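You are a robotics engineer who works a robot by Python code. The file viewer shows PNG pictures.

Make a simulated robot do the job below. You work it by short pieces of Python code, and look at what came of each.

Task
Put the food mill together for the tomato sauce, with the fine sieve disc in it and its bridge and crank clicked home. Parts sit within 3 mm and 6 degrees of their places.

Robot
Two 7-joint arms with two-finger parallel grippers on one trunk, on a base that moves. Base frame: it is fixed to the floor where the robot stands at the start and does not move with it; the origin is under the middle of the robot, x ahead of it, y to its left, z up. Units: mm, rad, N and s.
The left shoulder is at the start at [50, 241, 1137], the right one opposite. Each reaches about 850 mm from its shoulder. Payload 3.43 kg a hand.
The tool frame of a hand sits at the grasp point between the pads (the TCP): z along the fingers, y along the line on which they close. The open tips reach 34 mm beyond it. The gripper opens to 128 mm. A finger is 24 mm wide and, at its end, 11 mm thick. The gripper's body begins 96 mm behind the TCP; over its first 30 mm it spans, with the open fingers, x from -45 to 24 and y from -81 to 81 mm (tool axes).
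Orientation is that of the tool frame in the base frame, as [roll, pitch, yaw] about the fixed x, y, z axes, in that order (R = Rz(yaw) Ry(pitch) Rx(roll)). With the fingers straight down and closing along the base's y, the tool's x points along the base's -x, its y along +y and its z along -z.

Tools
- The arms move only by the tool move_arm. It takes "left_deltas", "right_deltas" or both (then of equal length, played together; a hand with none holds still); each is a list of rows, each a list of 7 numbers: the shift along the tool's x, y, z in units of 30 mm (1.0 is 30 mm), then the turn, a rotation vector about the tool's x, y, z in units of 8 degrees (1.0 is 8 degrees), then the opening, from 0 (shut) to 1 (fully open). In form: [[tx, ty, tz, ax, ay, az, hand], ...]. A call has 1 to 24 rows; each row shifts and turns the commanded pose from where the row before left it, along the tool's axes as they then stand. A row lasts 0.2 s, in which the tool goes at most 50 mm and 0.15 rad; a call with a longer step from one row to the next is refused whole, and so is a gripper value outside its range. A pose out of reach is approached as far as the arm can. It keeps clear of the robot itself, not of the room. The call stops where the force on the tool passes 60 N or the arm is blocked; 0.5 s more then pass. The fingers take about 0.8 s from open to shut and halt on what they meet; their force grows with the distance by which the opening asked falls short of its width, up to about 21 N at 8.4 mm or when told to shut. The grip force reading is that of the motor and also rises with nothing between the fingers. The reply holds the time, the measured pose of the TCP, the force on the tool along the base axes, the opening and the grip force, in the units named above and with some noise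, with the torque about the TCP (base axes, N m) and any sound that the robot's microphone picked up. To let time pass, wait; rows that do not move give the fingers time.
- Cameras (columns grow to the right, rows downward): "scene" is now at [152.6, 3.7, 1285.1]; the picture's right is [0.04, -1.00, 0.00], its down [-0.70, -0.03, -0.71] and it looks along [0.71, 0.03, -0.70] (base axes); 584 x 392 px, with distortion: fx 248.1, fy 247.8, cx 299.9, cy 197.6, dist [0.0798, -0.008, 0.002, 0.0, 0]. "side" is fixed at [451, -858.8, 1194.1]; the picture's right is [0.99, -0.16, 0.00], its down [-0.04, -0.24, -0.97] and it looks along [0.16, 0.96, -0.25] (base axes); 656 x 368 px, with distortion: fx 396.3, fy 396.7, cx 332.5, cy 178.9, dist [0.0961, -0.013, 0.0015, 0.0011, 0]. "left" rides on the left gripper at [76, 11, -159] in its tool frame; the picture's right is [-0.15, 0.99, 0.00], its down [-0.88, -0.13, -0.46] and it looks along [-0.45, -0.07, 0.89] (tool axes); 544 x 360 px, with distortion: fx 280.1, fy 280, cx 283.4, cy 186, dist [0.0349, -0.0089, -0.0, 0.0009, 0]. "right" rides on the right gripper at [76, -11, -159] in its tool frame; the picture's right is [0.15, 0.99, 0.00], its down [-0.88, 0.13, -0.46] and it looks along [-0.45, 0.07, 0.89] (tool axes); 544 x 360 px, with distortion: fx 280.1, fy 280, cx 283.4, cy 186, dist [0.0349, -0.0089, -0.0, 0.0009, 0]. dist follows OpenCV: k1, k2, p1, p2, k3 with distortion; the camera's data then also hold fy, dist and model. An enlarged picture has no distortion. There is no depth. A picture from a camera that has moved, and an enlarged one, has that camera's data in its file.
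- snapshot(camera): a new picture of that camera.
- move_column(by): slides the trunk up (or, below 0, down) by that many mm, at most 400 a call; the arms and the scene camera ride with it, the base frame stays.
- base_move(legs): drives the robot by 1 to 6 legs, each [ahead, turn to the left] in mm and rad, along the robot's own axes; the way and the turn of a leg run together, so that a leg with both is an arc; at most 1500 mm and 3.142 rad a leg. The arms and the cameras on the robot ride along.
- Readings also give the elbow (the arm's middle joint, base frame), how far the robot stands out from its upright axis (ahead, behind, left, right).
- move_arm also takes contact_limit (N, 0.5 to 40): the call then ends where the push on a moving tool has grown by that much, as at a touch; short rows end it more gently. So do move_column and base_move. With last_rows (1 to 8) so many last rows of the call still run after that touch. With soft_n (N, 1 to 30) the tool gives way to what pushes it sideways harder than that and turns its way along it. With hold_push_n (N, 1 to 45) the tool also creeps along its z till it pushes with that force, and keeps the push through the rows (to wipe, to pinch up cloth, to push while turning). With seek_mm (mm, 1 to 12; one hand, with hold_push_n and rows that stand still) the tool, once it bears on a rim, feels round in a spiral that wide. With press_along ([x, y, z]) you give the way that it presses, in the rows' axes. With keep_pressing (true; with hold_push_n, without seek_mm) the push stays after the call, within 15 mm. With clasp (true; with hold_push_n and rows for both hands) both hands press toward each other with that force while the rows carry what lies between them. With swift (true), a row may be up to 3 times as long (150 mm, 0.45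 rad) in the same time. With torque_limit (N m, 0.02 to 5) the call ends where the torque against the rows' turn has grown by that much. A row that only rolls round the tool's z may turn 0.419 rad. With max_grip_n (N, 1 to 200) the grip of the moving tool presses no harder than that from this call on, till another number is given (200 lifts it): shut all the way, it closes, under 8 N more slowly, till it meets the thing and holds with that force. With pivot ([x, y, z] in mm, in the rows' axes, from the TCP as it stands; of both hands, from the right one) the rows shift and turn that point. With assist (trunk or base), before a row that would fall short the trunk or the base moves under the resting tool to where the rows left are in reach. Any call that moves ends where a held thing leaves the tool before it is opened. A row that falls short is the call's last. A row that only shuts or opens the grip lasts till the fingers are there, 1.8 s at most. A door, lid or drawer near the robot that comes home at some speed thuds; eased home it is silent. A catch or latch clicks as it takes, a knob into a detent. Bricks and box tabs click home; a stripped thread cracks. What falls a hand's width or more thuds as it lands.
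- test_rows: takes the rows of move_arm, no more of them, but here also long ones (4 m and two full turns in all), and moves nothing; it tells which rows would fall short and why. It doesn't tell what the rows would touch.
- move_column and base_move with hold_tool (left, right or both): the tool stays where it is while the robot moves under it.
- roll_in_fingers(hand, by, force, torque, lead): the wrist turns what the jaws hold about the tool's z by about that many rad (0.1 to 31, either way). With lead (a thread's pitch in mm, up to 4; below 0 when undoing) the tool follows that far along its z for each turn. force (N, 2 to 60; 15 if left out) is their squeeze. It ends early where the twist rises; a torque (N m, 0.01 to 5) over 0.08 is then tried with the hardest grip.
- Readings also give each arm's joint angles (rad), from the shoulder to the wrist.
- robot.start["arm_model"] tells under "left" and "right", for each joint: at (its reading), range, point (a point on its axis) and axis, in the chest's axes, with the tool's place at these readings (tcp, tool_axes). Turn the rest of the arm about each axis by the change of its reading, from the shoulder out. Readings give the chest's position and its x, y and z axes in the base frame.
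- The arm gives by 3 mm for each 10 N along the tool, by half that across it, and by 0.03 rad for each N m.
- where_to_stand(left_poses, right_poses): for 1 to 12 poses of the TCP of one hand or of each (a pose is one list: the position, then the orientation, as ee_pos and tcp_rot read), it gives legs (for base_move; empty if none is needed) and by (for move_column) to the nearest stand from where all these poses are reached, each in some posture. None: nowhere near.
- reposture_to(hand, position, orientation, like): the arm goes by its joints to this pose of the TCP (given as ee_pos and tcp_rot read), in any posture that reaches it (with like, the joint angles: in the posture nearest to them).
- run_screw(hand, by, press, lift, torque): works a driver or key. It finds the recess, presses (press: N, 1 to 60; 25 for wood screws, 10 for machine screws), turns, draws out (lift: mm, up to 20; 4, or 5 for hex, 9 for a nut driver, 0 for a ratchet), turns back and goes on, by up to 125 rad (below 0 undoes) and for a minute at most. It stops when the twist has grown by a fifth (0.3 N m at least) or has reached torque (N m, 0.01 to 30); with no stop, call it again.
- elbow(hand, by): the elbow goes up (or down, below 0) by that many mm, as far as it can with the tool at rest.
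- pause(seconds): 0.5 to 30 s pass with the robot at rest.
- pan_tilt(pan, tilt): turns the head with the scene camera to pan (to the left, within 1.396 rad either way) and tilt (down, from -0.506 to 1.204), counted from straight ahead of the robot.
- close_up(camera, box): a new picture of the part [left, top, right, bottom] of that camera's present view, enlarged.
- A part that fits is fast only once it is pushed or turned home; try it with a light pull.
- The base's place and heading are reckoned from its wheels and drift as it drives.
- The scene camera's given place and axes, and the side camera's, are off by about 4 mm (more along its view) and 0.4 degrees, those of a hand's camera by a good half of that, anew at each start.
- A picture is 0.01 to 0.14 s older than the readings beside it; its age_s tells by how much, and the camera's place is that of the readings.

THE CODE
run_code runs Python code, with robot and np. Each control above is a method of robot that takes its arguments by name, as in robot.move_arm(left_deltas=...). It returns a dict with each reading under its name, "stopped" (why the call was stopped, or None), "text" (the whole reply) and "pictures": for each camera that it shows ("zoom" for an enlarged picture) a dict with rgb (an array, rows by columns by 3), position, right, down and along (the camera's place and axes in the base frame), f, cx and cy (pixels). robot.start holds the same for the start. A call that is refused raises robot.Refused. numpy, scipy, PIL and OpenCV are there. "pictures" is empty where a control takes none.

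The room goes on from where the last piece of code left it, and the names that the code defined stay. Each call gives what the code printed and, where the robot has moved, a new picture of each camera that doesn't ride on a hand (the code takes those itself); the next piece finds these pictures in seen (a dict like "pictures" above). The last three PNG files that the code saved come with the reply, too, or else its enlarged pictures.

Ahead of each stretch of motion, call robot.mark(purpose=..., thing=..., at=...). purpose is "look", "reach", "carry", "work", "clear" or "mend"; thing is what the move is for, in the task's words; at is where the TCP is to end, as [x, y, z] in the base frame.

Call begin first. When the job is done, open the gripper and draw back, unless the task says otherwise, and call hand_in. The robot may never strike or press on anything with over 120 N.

Request:
begin()

```text
The code runs in /workdir/runs/start0.
t: 0.0
left_ee_pos: [290.0, 96.7, 1198.4]
left_tcp_rot: [-3.139, -0.001, -3.14]
left_ft_force: [-0.5, 0.3, 0.0]
left_wrist_torque: [-0.01, -0.03, 0.0]
left_opening: 128.2
left_grasp_force: 0.1
left_joint angles: [2.126, 0.463, -1.161, 1.812, -0.86, 2.011, -1.517]
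left_elbow: [286.6, 360.1, 1296.0]
right_ee_pos: [324.5, -185.3, 1159.9]
right_tcp_rot: [3.14, 0.0, 3.141]
right_ft_force: [-0.1, 0.0, 0.9]
right_wrist_torque: [0.04, -0.01, -0.01]
right_opening: 128.0
right_grasp_force: 0.0
right_joint angles: [2.079, 0.766, -1.264, 1.927, -0.942, 2.011, -1.775]
right_elbow: [256.4, -444.5, 1257.5]
trunk travel left (down, up): [-309.0, 92.0]
robot x, y, heading: [-1.7, -0.9, -0.0]
stands out: [369.0, 280.0, 429.0, 509.0]
chest position: [-0.3, 0.6, 1138.3]
chest axes: [[1.0, 0.0, 0.0], [0.0, 1.0, 0.0], [0.0, 0.0, 1.0]]
head pan, tilt: [0.044, 0.775]
at 0 s; pictures: scene, side
```

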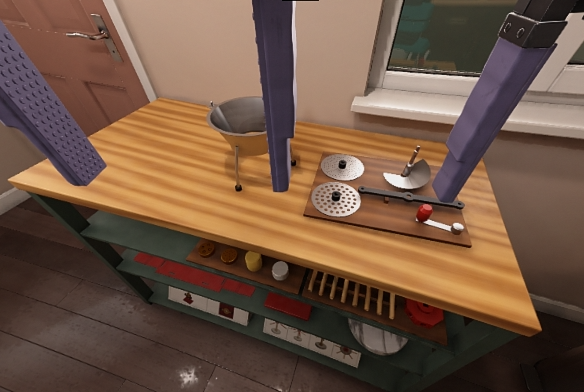

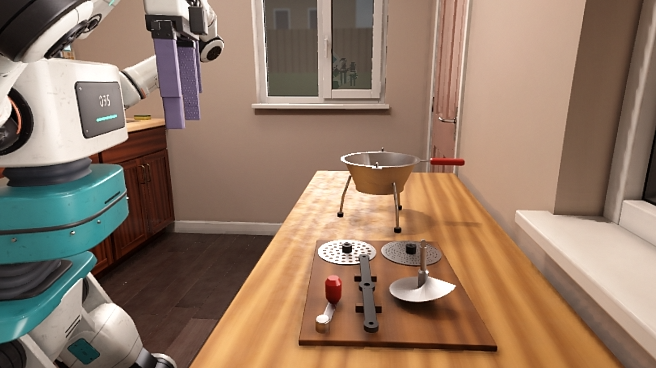

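```python
import numpy as np, cv2
from PIL import Image
print(robot.start.keys())
print(robot.start['pictures'].keys())
for k,v in robot.start['pictures'].items():
    print(k,{a:(b if a!='rgb' else b.shape) for a,b in v.items()})
r=robot.close_up(camera='scene',box=[295,135,475,255])
print(r['text']); print({a:(b if a!='rgb' else b.shape) for a,b in r['pictures']['zoom'].items()})
zA=r['pictures']['zoom']
r=robot.close_up(camera='side',box=[290,225,510,360])
zB=r['pictures']['zoom']
r=robot.close_up(camera='side',box=[325,135,475,240])
zC=r['pictures']['zoom']
```

```text
dict_keys(['stopped', 'text', 't', 'left_ee_pos', 'left_tcp_rot', 'left_ft_force', 'left_wrist_torque', 'left_opening', 'left_grasp_force', 'left_joint angles', 'left_elbow', 'right_ee_pos', 'right_tcp_rot', 'right_ft_force', 'right_wrist_torque', 'right_opening', 'right_grasp_force', 'right_joint angles', 'right_elbow', 'trunk travel left (down, up)', 'robot x, y, heading', 'stands out', 'chest position', 'chest axes', 'head pan, tilt', 'pictures', 'arm_model'])
dict_keys(['scene', 'right', 'left', 'side'])
scene {'position': array([ 152.6,    3.7, 1285.1]), 'right': array([ 0.0438, -0.999 ,  0.    ]), 'down': array([-0.6994, -0.0306, -0.7141]), 'along': array([ 0.7134,  0.0312, -0.7001]), 'f': 248.1, 'cx': 299.9, 'cy': 197.6, 'fy': 247.8, 'dist': array([ 0.0798, -0.008 ,  0.002 ,  0.    ,  0.    ]), 'model': 'radial', 'age_s': 0.023, 'rgb': (392, 584, 3)}
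right {'position': array([ 248.6, -195.8, 1319.7]), 'right': array([-0.1459,  0.9893,  0.0026]), 'down': array([0.8806, 0.1287, 0.4562]), 'along': array([ 0.451 ,  0.0689, -0.8899]), 'f': 280.1, 'cx': 283.4, 'cy': 186.0, 'fy': 280.0, 'dist': array([ 0.0349, -0.0089, -0.    ,  0.0009,  0.    ]), 'model': 'radial', 'age_s': 0.02, 'rgb': (360, 544, 3)}
left {'position': array([ 212.5,  108.8, 1357.1]), 'right': array([ 0.1438,  0.9896, -0.0016]), 'down': array([ 0.8809, -0.1272,  0.4558]), 'along': array([ 0.4509, -0.067 , -0.8901]), 'f': 280.1, 'cx': 283.4, 'cy': 186.0, 'fy': 280.0, 'dist': array([ 0.0349, -0.0089, -0.    ,  0.0009,  0.    ]), 'model': 'radial', 'age_s': 0.025, 'rgb': (360, 544, 3)}
side {'position': array([ 451. , -858.8, 1194.1]), 'right': array([ 0.9871, -0.1601,  0.    ]), 'down': array([-0.0393, -0.242 , -0.9695]), 'along': array([ 0.1553,  0.957 , -0.2451]), 'f': 396.3, 'cx': 332.5, 'cy': 178.9, 'fy': 396.7, 'dist': array([ 0.0961, -0.013 ,  0.0015,  0.0011,  0.    ]), 'model': 'radial', 'age_s': 0.096, 'rgb': (368, 656, 3)}
3.27 times; it has an f, cx and cy of its own
{'position': array([ 152.6,    3.7, 1285.1]), 'right': array([ 0.0438, -0.999 ,  0.    ]), 'down': array([-0.6994, -0.0306, -0.7141]), 'along': array([ 0.7134,  0.0312, -0.7001]), 'f': 812.1, 'cx': 23.2, 'cy': 204.3, 'age_s': 0.023, 'rgb': (391, 584, 3)}
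at 0 s; pictures: 002_zoom.png, 003_zoom.png, 004_zoom.png
```

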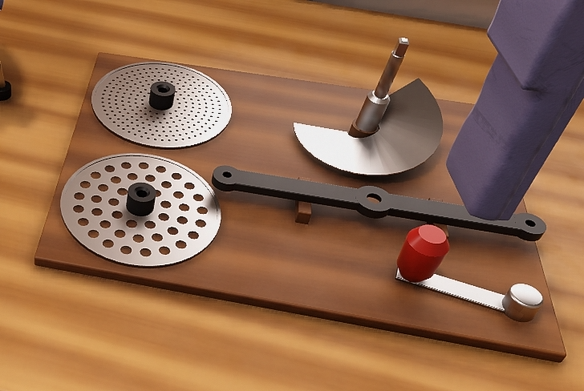

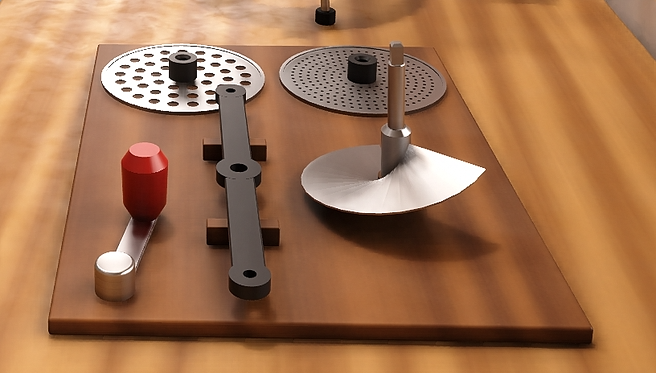

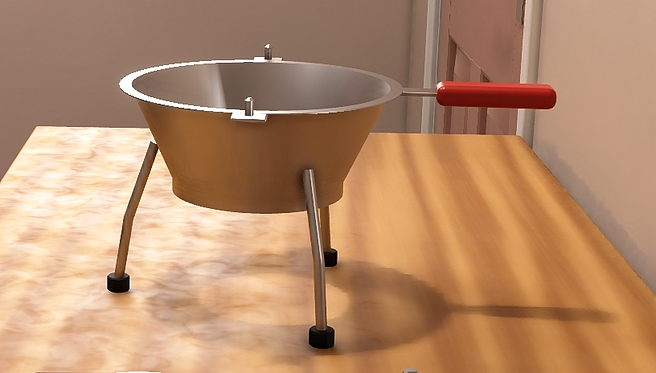

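```python
def save(p,name,scale=1):
    im=Image.fromarray(np.asarray(p['rgb']).astype(np.uint8))
    if scale!=1: im=im.resize((int(im.width*scale),int(im.height*scale)),Image.LANCZOS)
    im.save(name)
S0=robot.start['pictures']
save(S0['left'],'l0.png',2);save(S0['right'],'r0.png',2);save(S0['scene'],'s0.png',2)
```

```text
at 0 s; pictures: l0.png, r0.png, s0.png
```

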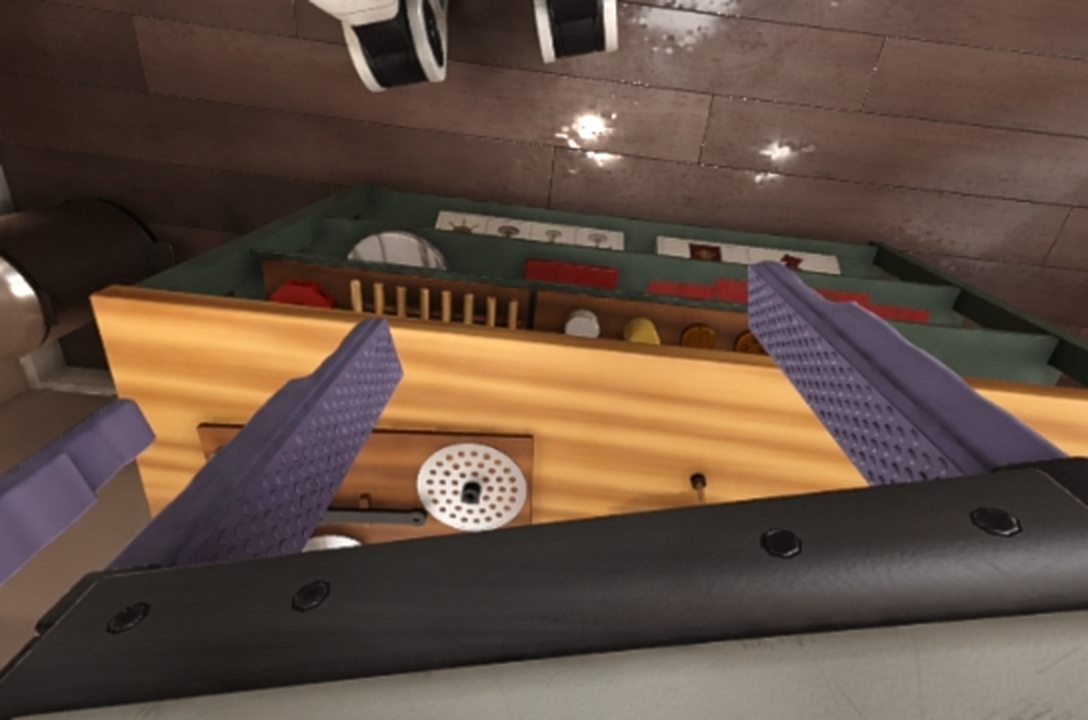

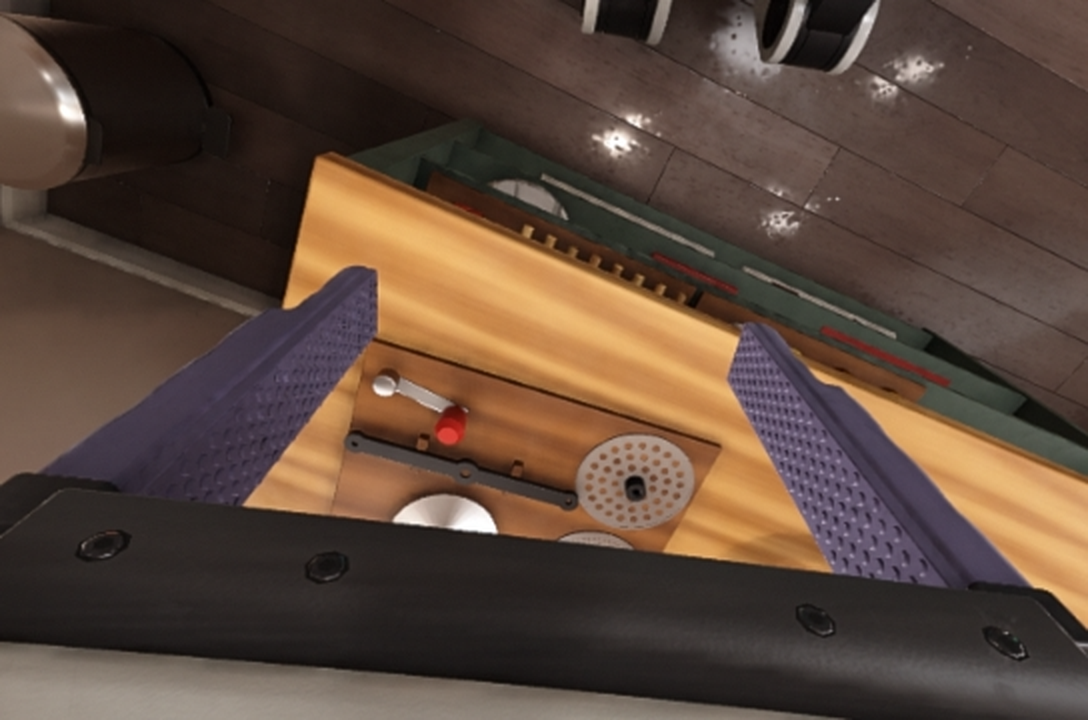

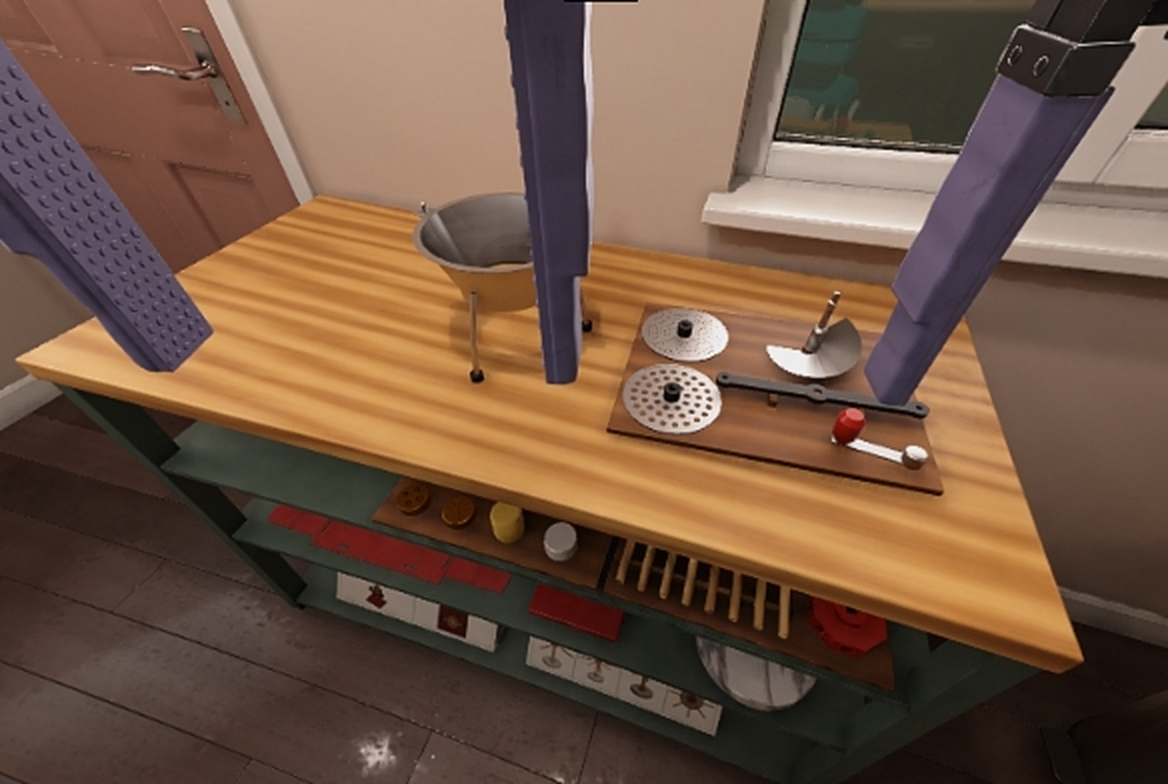

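```python
Z={}
def cu(name,cam,box,scale=2):
    r=robot.close_up(camera=cam,box=box)
    Z[name]=r['pictures']['zoom']
    save(Z[name],name+'.png',scale)
    return Z[name]
cu('blade_side','side',[375,232,485,312])
cu('blade_scene','scene',[368,138,458,198])
cu('crank_side','side',[300,265,400,345])
```

```text
at 0 s; pictures: blade_side.png, blade_scene.png, crank_side.png
```

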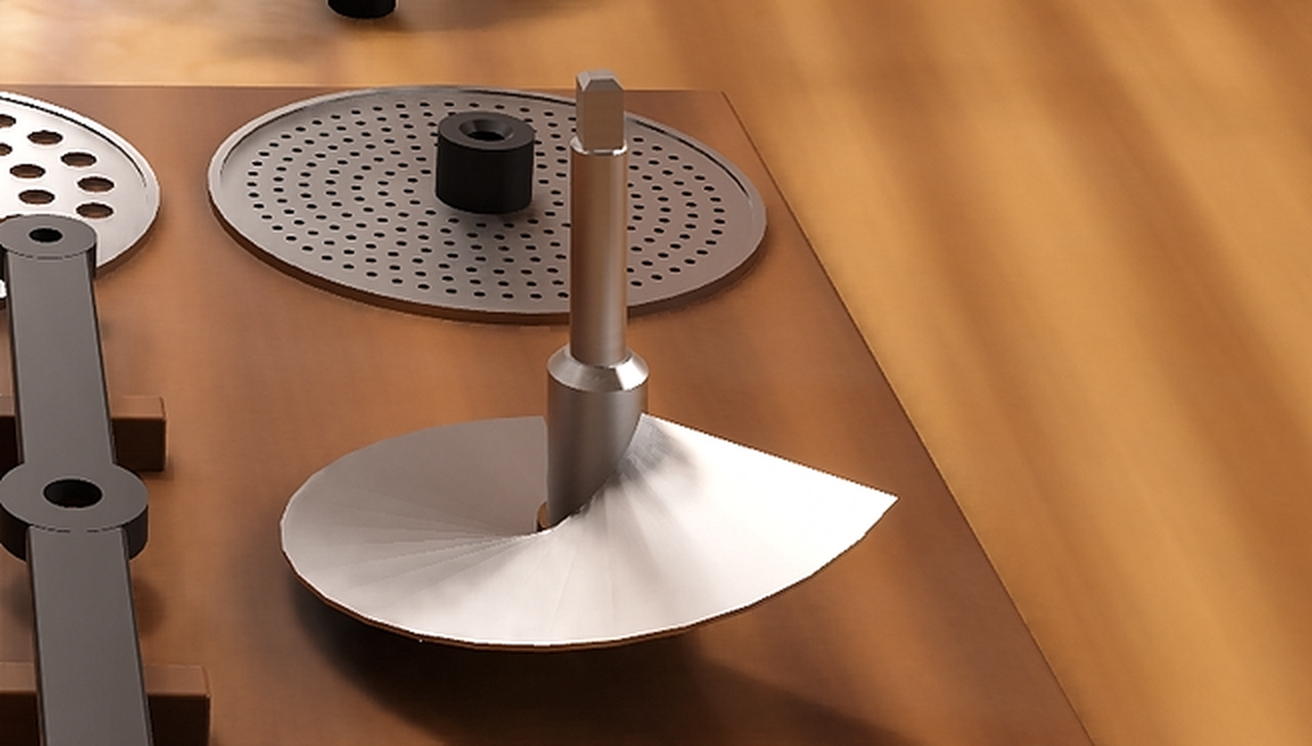

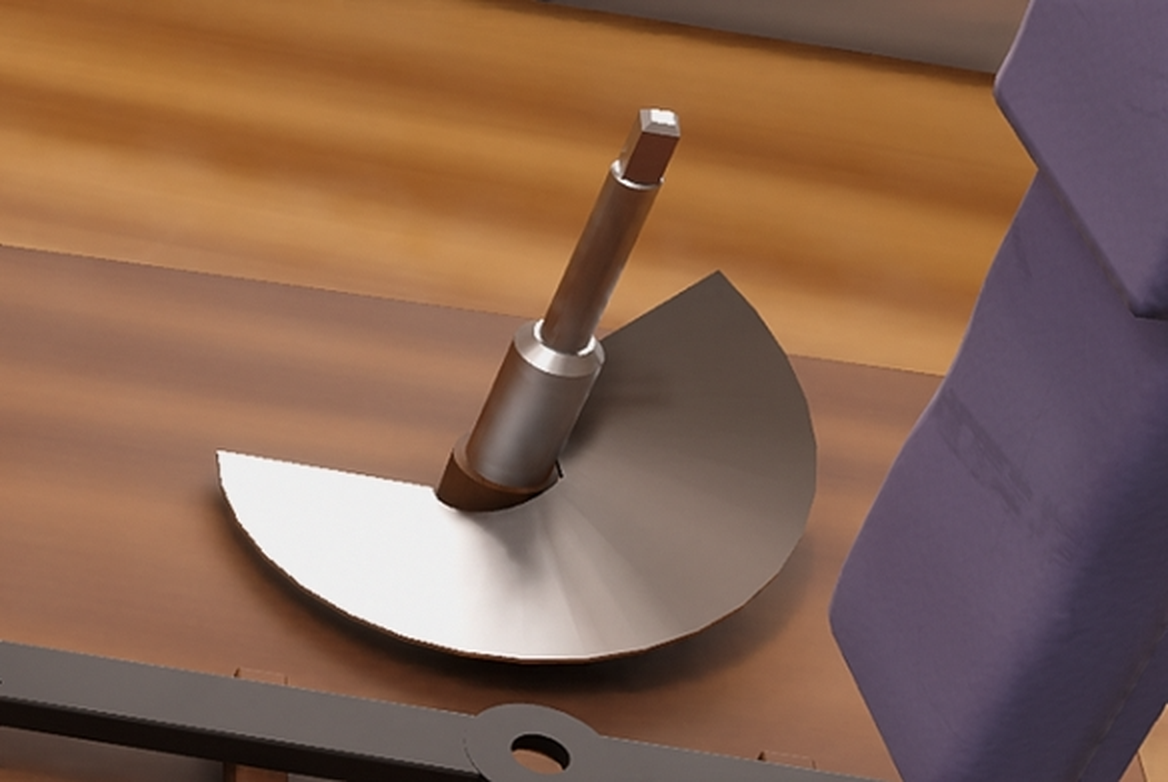

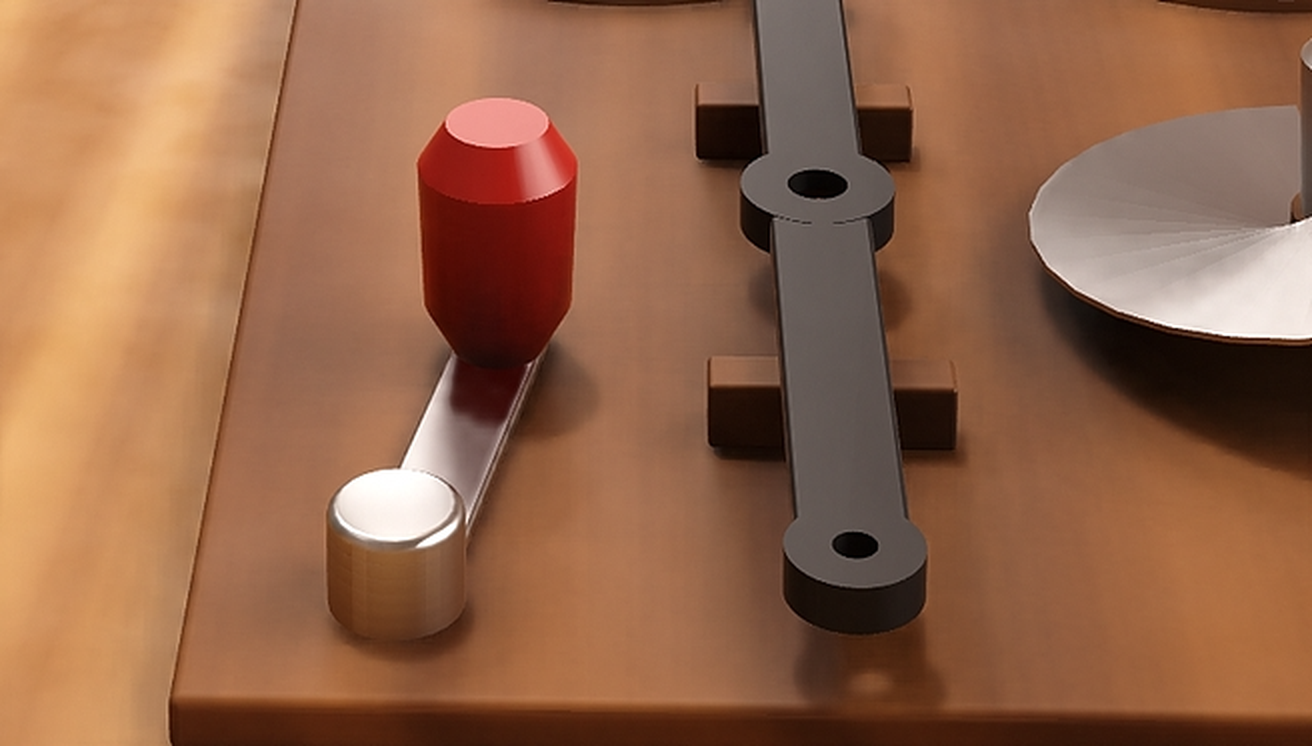

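```python
cu('bowl_side','side',[330,138,435,198])
cu('bowl_scene','scene',[198,88,298,158])
cu('disc_scene','scene',[305,145,400,220])
```

```text
at 0 s; pictures: bowl_side.png, bowl_scene.png, disc_scene.png
```

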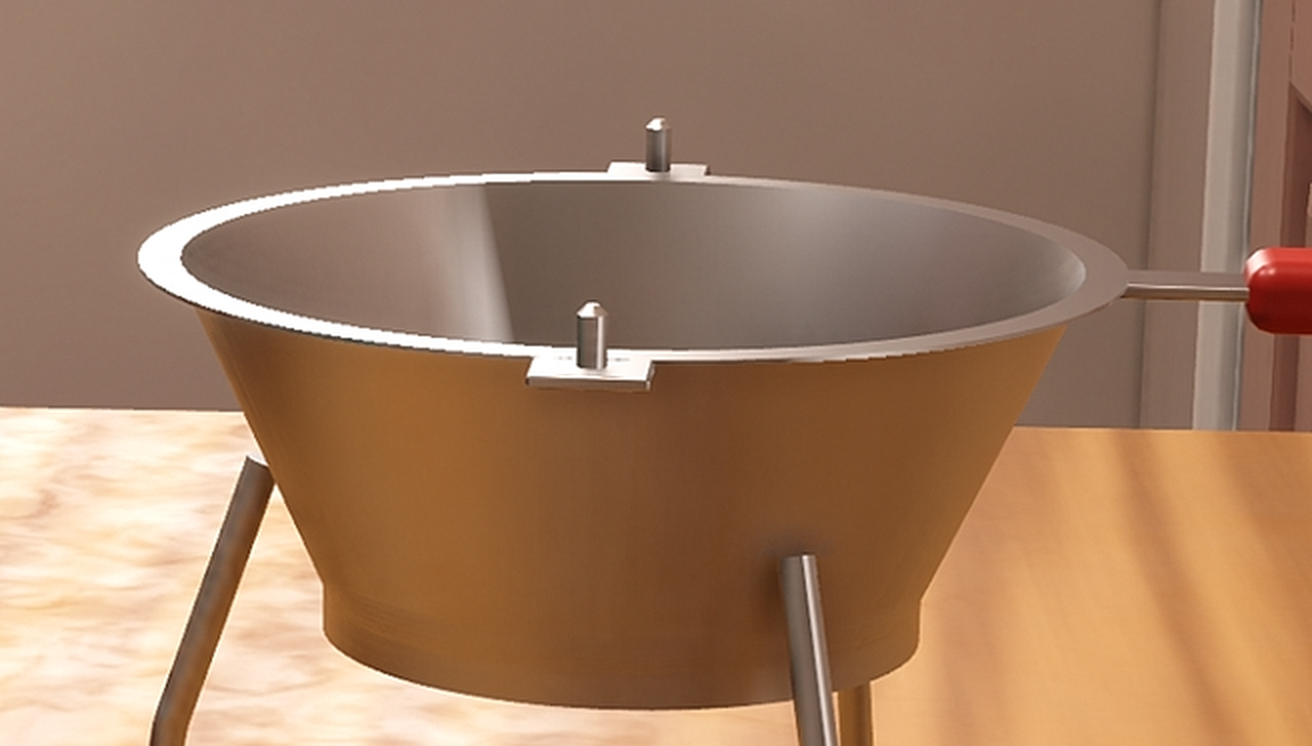

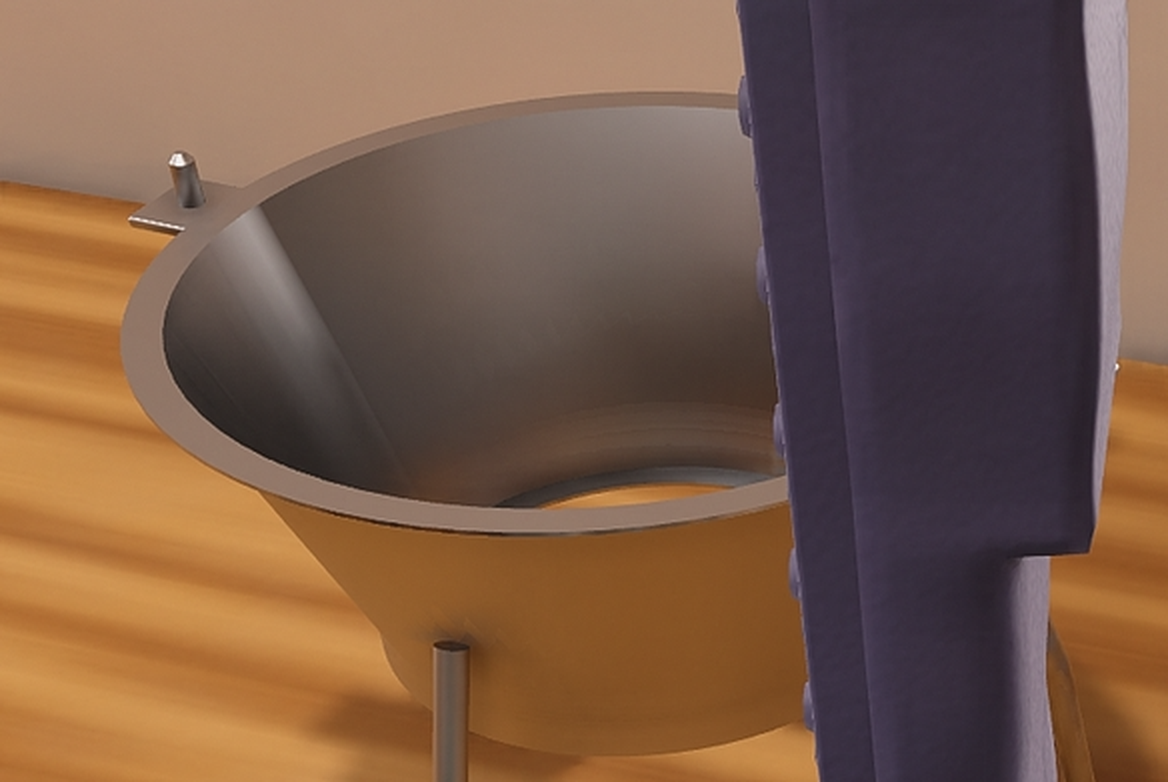

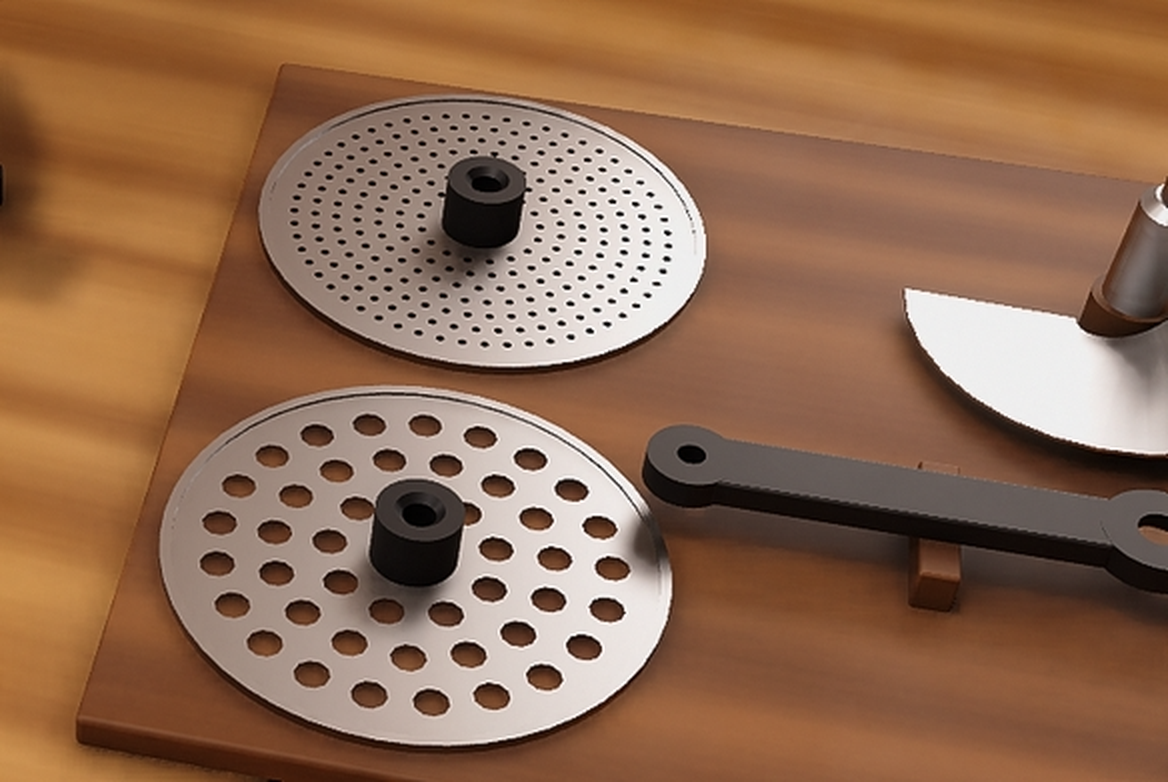

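```python
def ray(p,uv,scale=2):
    u=(uv[0]+0.5)/scale-0.5; v=(uv[1]+0.5)/scale-0.5
    fy=p.get('fy',p['f'])
    if 'dist' in p and p['dist'] is not None:
        K=np.array([[p['f'],0,p['cx']],[0,fy,p['cy']],[0,0,1]])
        x,y=cv2.undistortPoints(np.array([[[u,v]]],float),K,np.array(p['dist'],float))[0,0]
    else:
        x=(u-p['cx'])/p['f']; y=(v-p['cy'])/fy
    d=np.array(p['along'])+x*np.array(p['right'])+y*np.array(p['down'])
    return np.array(p['position'],float), d/np.linalg.norm(d)
def tri(*obs):
    A=np.zeros((3,3));b=np.zeros(3);rs=[]
    for o in obs:
        p=Z[o[0]] if isinstance(o[0],str) else o[0]
        c,d=ray(p,*o[1:]);M=np.eye(3)-np.outer(d,d);A+=M;b+=M@c;rs.append((c,M))
    X=np.linalg.solve(A,b)
    return X.round(1),[round(float(np.linalg.norm(M@(X-c))),1) for c,M in rs]
def onz(p,uv,z,scale=2):
    p=Z[p] if isinstance(p,str) else p
    c,d=ray(p,uv,scale);return c+d*(z-c[2])/d[2]
def proj(p,X,scale=2):
    p=Z[p] if isinstance(p,str) else p
    X=np.atleast_2d(X)-p['position']
    x=X@p['right']/(X@p['along']);y=X@p['down']/(X@p['along'])
    if 'dist' in p and p['dist'] is not None:
        k1,k2,p1,p2,k3=p['dist'];r2=x*x+y*y;k=1+k1*r2+k2*r2**2+k3*r2**3
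        x,y=x*k+2*p1*x*y+p2*(r2+2*x*x),y*k+p1*(r2+2*y*y)+2*p2*x*y
    u=x*p['f']+p['cx'];v=y*p.get('fy',p['f'])+p['cy']
    return np.stack([(u+.5)*scale-.5,(v+.5)*scale-.5],-1).squeeze()
np.set_printoptions(suppress=True,precision=2)
print('fine hub top',tri(('disc_scene',(486,179)),('blade_side',(486,130))))
print('shaft top',tri(('blade_scene',(661,116)),('blade_side',(598,75))))
print('bridge L hole',tri(('disc_scene',(691,453)),('blade_side',(45,234))))
print('bridge C hole',tri(('blade_scene',(540,754)),('blade_side',(73,492))))
print('far pin top',tri(('bowl_scene',(180,153)),('bowl_side',(657,119))))
print('far pin base',tri(('bowl_scene',(191,202)),('bowl_side',(657,169))))
cu('crank_scene','scene',[392,185,482,250])
cu('crank_right','right',[165,170,255,240])
cu('all_right','right',[165,165,365,285])
```

```text
fine hub top (array([748.4, -95.6, 846.8]), [3.4, 3.4])
shaft top (array([ 701.8, -267.6,  934.2]), [2.5, 2.5])
bridge L hole (array([ 634.2, -137.4,  848.5]), [3.3, 3.3])
bridge C hole (array([ 612.6, -247.3,  848.3]), [2.5, 2.5])
far pin top (array([ 783.2,  260.8, 1001.1]), [4.7, 4.7])
far pin base (array([783.8, 261.3, 988.9]), [4.7, 4.7])
at 0 s; pictures: crank_scene.png, crank_right.png, all_right.png
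```

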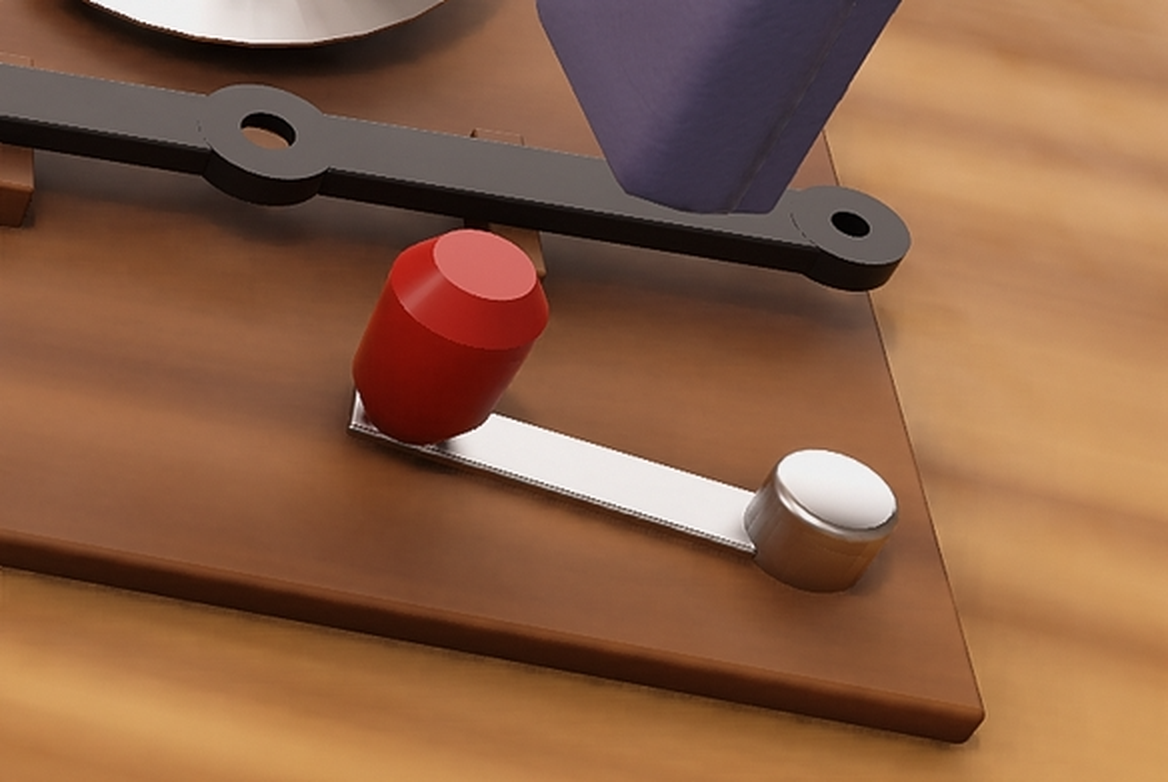

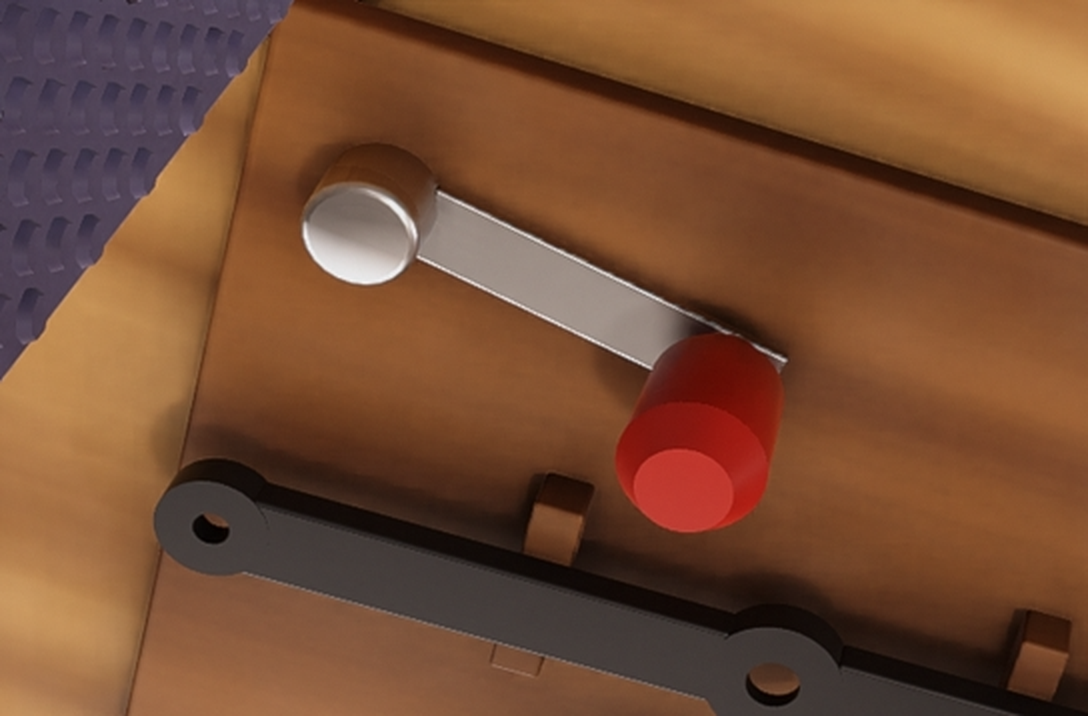

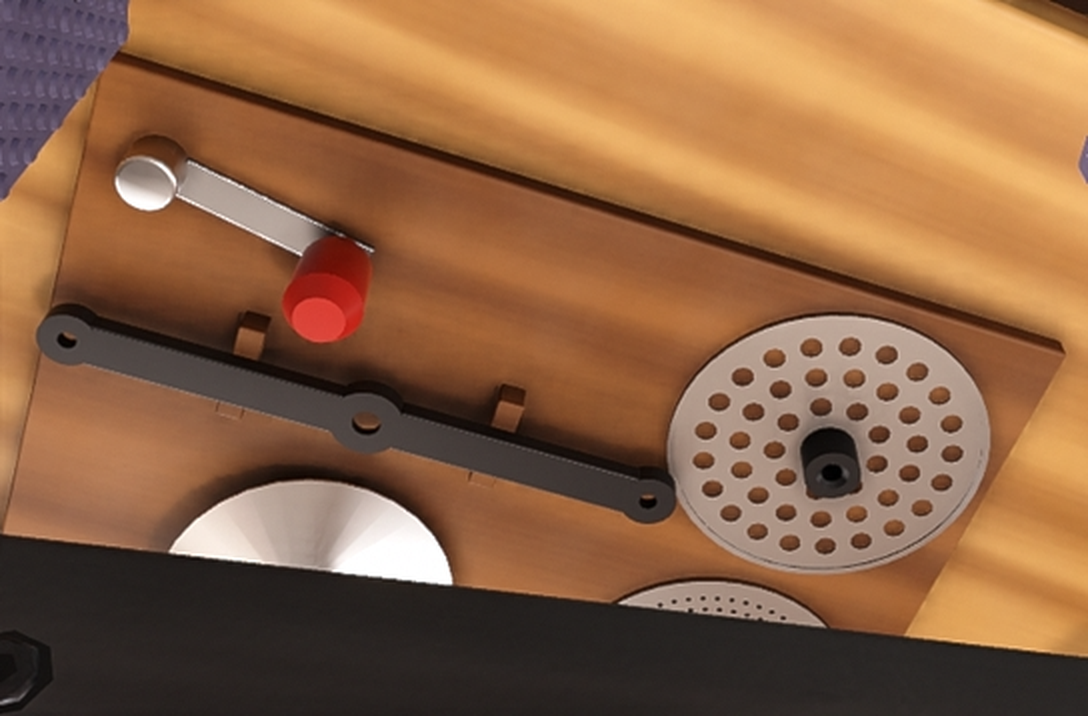

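```python
cu('all_left','left',[160,200,370,280])
cu('board_side','side',[290,225,510,360])
cu('board_scene','scene',[225,140,475,255])
```

```text
at 0 s; pictures: all_left.png, board_side.png, board_scene.png
```

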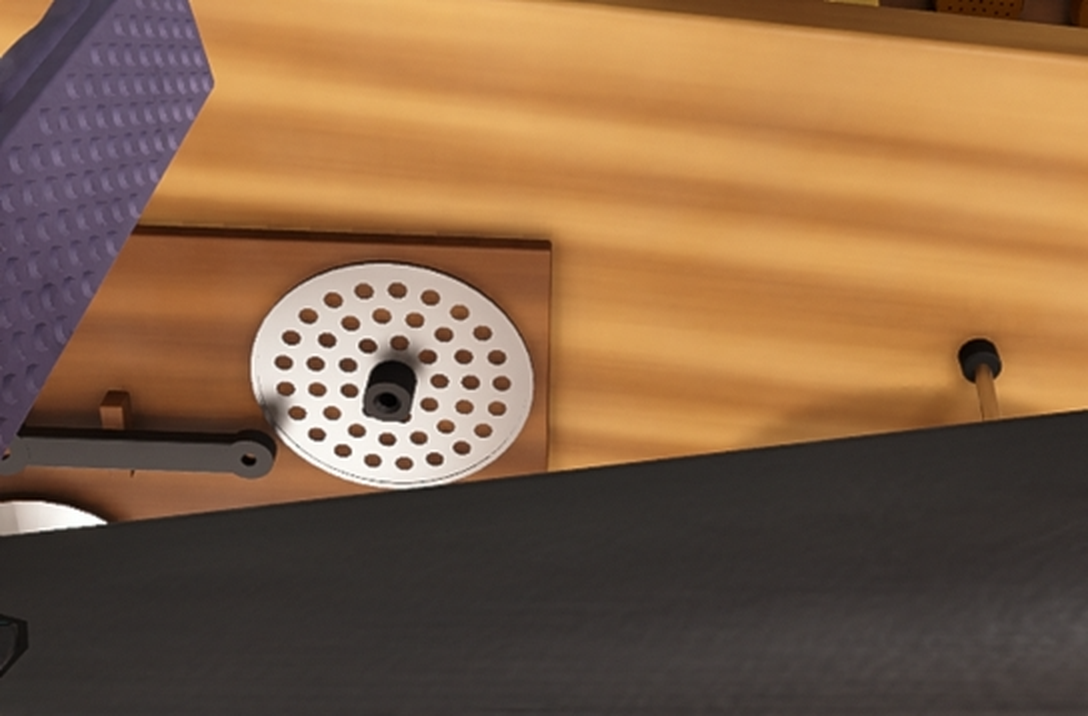

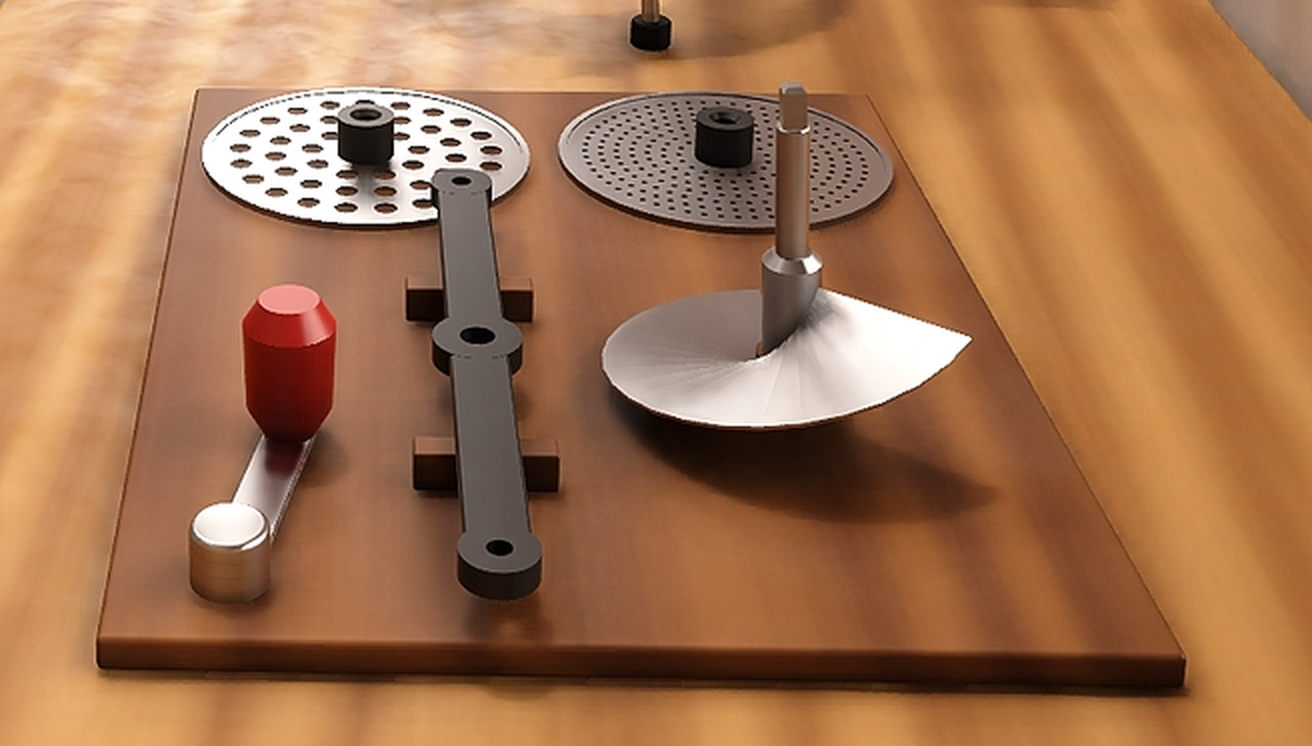

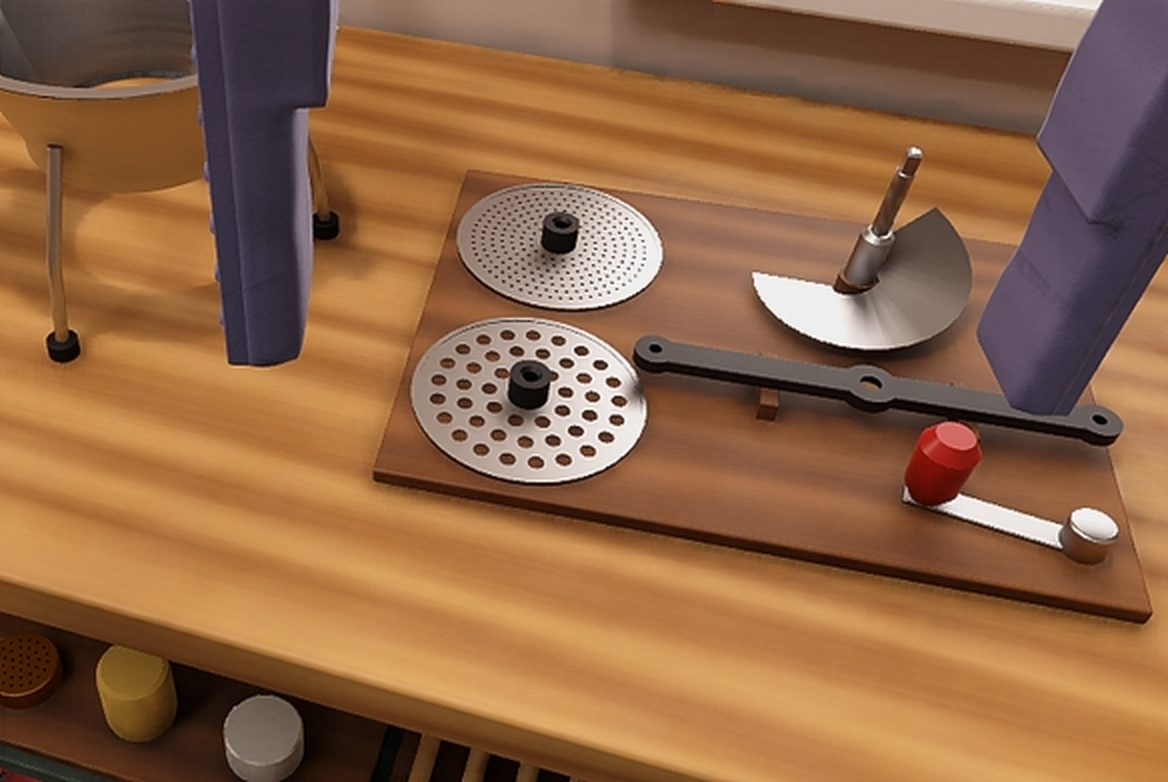

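```python
from scipy.optimize import least_squares
from scipy.spatial.transform import Rotation as Rot
CAMS=['scene','side','left','right']
CORR={c:np.zeros(6) for c in CAMS}
def camof(n): return n.split('_')[1]
def fix(n,corr=None):
    corr=CORR if corr is None else corr
    p=dict(Z[n]);d=corr[camof(n)]
    R=np.stack([p['right'],p['down'],p['along']],1)
    p['position']=p['position']+R@d[:3]
    R=R@Rot.from_rotvec(d[3:]).as_matrix()
    p['right'],p['down'],p['along']=R.T
    return p
OBS={
'fine':[('disc_scene',(486,179)),('blade_side',(486,130))],
'coarse':[('disc_scene',(419,509)),('board_side',(365,113.5)),('all_right',(831,474.5)),('all_left',(387,402))],
'shaft':[('blade_scene',(661,116)),('blade_side',(598,75))],
'bL':[('disc_scene',(691,453)),('blade_side',(45,234)),('all_right',(647,501)),('all_left',(249,459))],
'bC':[('blade_scene',(540,754)),('crank_scene',(267.5,130)),('crank_side',(817.5,184)),('crank_right',(772.5,684.5))],
'bR':[('crank_scene',(849.5,224)),('crank_side',(855,544.5)),('crank_right',(211,528))],
'knob':[('crank_scene',(485,265)),('crank_side',(497,122.5)),('crank_right',(684,490))],
'chub':[('crank_scene',(837,488)),('crank_side',(394,505)),('crank_right',(360,236))],
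'pinF':[('bowl_scene',(180,153)),('bowl_side',(657,119))],
'pinFb':[('bowl_scene',(191,202)),('bowl_side',(657,169))],
'bladetip':[('blade_scene',(719,270)),('blade_side',(898,496))],
'cFL':[('disc_scene',(77,718)),('board_side',(196,89)),('all_right',(1064,352)),('all_left',(551,249))],
'cBL':[('disc_scene',(281,64)),('blade_side',(724,92))],
'cFR':[('crank_scene',(984,715)),('board_side',(97,640))],
}
PRI={'scene':[3,3,5,.006,.006,.006],'side':[3,3,5,.006,.006,.006],'left':[1.8,1.8,3,.0035,.0035,.0035],'right':[1.8,1.8,3,.0035,.0035,.0035]}
def ba(OBS,known={},extra=None,show=True):
    names=list(OBS)
    X0=[known[n][0] if n in known else tri(*[(fix(a),b) for a,b in OBS[n]])[0] for n in names]
    def res(x):
        corr={c:x[6*i:6*i+6] for i,c in enumerate(CAMS)}
        P={n:x[24+3*i:27+3*i] for i,n in enumerate(names)}
        cache={};r=[]
        for n in names:
            for a,b in OBS[n]:
                if a not in cache: cache[a]=fix(a,corr)
                r+=list((proj(cache[a],P[n])-b)/1.5)
            if n in known: r+=list((P[n]-known[n][0])/known[n][1])
        for c in CAMS: r+=list(corr[c]/PRI[c])
        if extra: r+=list(extra(P))
        return np.array(r)
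    s=least_squares(res,np.concatenate([CORR[c] for c in CAMS]+X0),x_scale='jac',loss='soft_l1',f_scale=2)
    for i,c in enumerate(CAMS): CORR[c]=s.x[6*i:6*i+6]
    P={n:s.x[24+3*i:27+3*i] for i,n in enumerate(names)}
    cov=np.linalg.inv(s.jac.T@s.jac);sd=np.sqrt(np.diag(cov))
    if show:
        for c in CAMS: print(c,CORR[c][:3],np.degrees(CORR[c][3:]))
        for i,n in enumerate(names): print(n,P[n],'sd',sd[24+3*i:27+3*i].round(1),[round(float(np.linalg.norm(proj(fix(a),P[n])-b)),1) for a,b in OBS[n]])
    return P
def ex(P): return [(P['bL'][2]-P['bR'][2])/.2,(P['bL'][2]-P['bC'][2])/.2,(P['fine'][2]-P['coarse'][2])/.2,(P['cFL'][2]-P['cBL'][2])/.4,(P['cFL'][2]-P['cFR'][2])/.4]
P=ba(OBS,extra=ex)
print(np.linalg.norm(P['bL']-P['bC']),np.linalg.norm(P['bR']-P['bC']),np.linalg.norm((P['knob']-P['chub'])[:2]))
print(robot.start['arm_model'])
```

```text
scene [-3.57  0.47 -4.2 ] [-0.02  0.03 -0.23]
side [ 2.07 -1.08  0.36] [0.37 0.12 0.1 ]
left [-1.03  0.95  0.47] [-0.1  -0.13  0.07]
right [ 0.14 -1.29  0.97] [0.12 0.14 0.01]
fine [751.19 -92.33 849.15] sd [3.2 2.  2.7] [0.5, 0.4]
coarse [614.61 -65.72 849.15] sd [2.6 1.8 2.7] [0.7, 0.5, 0.5, 0.7]
shaft [ 704.38 -265.69  936.65] sd [2.8 2.  2.4] [1.2, 1.1]
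bL [ 636.22 -134.46  850.96] sd [2.6 1.8 2.7] [0.3, 0.4, 0.5, 0.5]
bC [ 614.35 -245.05  850.9 ] sd [2.5 1.9 2.7] [1.3, 0.2, 0.4, 0.8]
bR [ 592.5  -355.5   850.97] sd [2.3 2.1 2.7] [0.6, 0.7, 0.9]
knob [ 552.25 -261.25  876.89] sd [2.2 1.8 2.6] [2.0, 0.8, 1.0]
chub [ 524.83 -328.02  847.68] sd [2.1 2.  2.7] [1.9, 1.2, 0.5]
pinF [ 788.33  268.26 1003.66] sd [3.9 3.2 2.4] [0.0, 0.0]
pinFb [788.83 268.73 991.49] sd [3.9 3.2 2.4] [0.0, 0.0]
bladetip [ 744.71 -310.15  873.58] sd [3.  2.1 2.6] [0.9, 0.7]
cFL [558.56  16.25 830.  ] sd [2.5 2.  2.8] [0.7, 0.7, 0.6, 1.3]
cBL [834.55 -37.34 830.04] sd [3.7 2.2 2.8] [0.1, 0.1]
cFR [ 487.45 -347.34  830.07] sd [2.  2.  2.8] [0.5, 0.6]
112.73000372197325 112.59645809818488 72.18178670388929
{'left': {'at': [2.12633, 0.46286, -1.15995, 1.8113, -0.85957, 2.00992, -1.51652], 'range': [[-1.15192, 2.96706], [-0.40143, 2.56563], [-2.56563, 2.56563], [0.03491, 2.51327], [-2.86234, 2.86234], [-2.00713, 2.00713], [-3.00197, 3.00197]], 'point': [[50.0, 176.8, 0.0], [50.0, 241.2, 0.0], [120.7, 282.7, 43.9], [288.4, 363.2, 157.4], [299.2, 281.3, 210.2], [289.5, 97.0, 297.3], [289.5, 96.9, 242.3]], 'axis': [[0.0, -1.0, 0.0], [-0.5274, 0.0, 0.8496], [-0.7602, -0.4466, -0.4719], [0.635, -0.3574, -0.6849], [0.0478, 0.903, -0.4269], [0.9986, -0.0527, 0.0003], [-0.0002, 0.0019, 1.0]], 'slides': [False, False, False, False, False, False, False], 'tcp': [289.5, 96.6, 61.3], 'tool_axes': [[-1.0, -0.0015, -0.0002], [-0.0015, 1.0, -0.0019], [0.0002, -0.0019, -1.0]]}, 'right': {'at': [2.07781, 0.76603, -1.26379, 1.92737, -0.94195, 2.00992, -1.77465], 'range': [[-1.15192, 2.96706], [-0.40143, 2.56563], [-2.56563, 2.56563], [0.03491, 2.51327], [-2.86234, 2.86234], [-2.00713, 2.00713], [-3.00197, 3.00197]], 'point': [[50.0, -176.7, 0.0], [50.0, -241.1, 0.0], [108.6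, -305.6, 32.5], [253.9, -442.3, 120.2], [286.4, -365.5, 171.7], [323.9, -184.8, 258.7], [323.9, -184.7, 203.7]], 'axis': [[0.0, -1.0, 0.0], [0.4856, 0.0, -0.8742], [0.63, -0.6933, 0.35], [-0.646, -0.2178, 0.7316], [0.184, 0.8858, 0.4261], [-0.9791, 0.2034, 0.0], [0.0002, 0.001, -1.0]], 'slides': [False, False, False, False, False, False, False], 'tcp': [324.0, -184.6, 22.7], 'tool_axes': [[-1.0, 0.001, -0.0002], [0.001, 1.0, 0.001], [0.0002, 0.001, -1.0]]}}
at 0 s; pictures: none, as the robot has not moved
```

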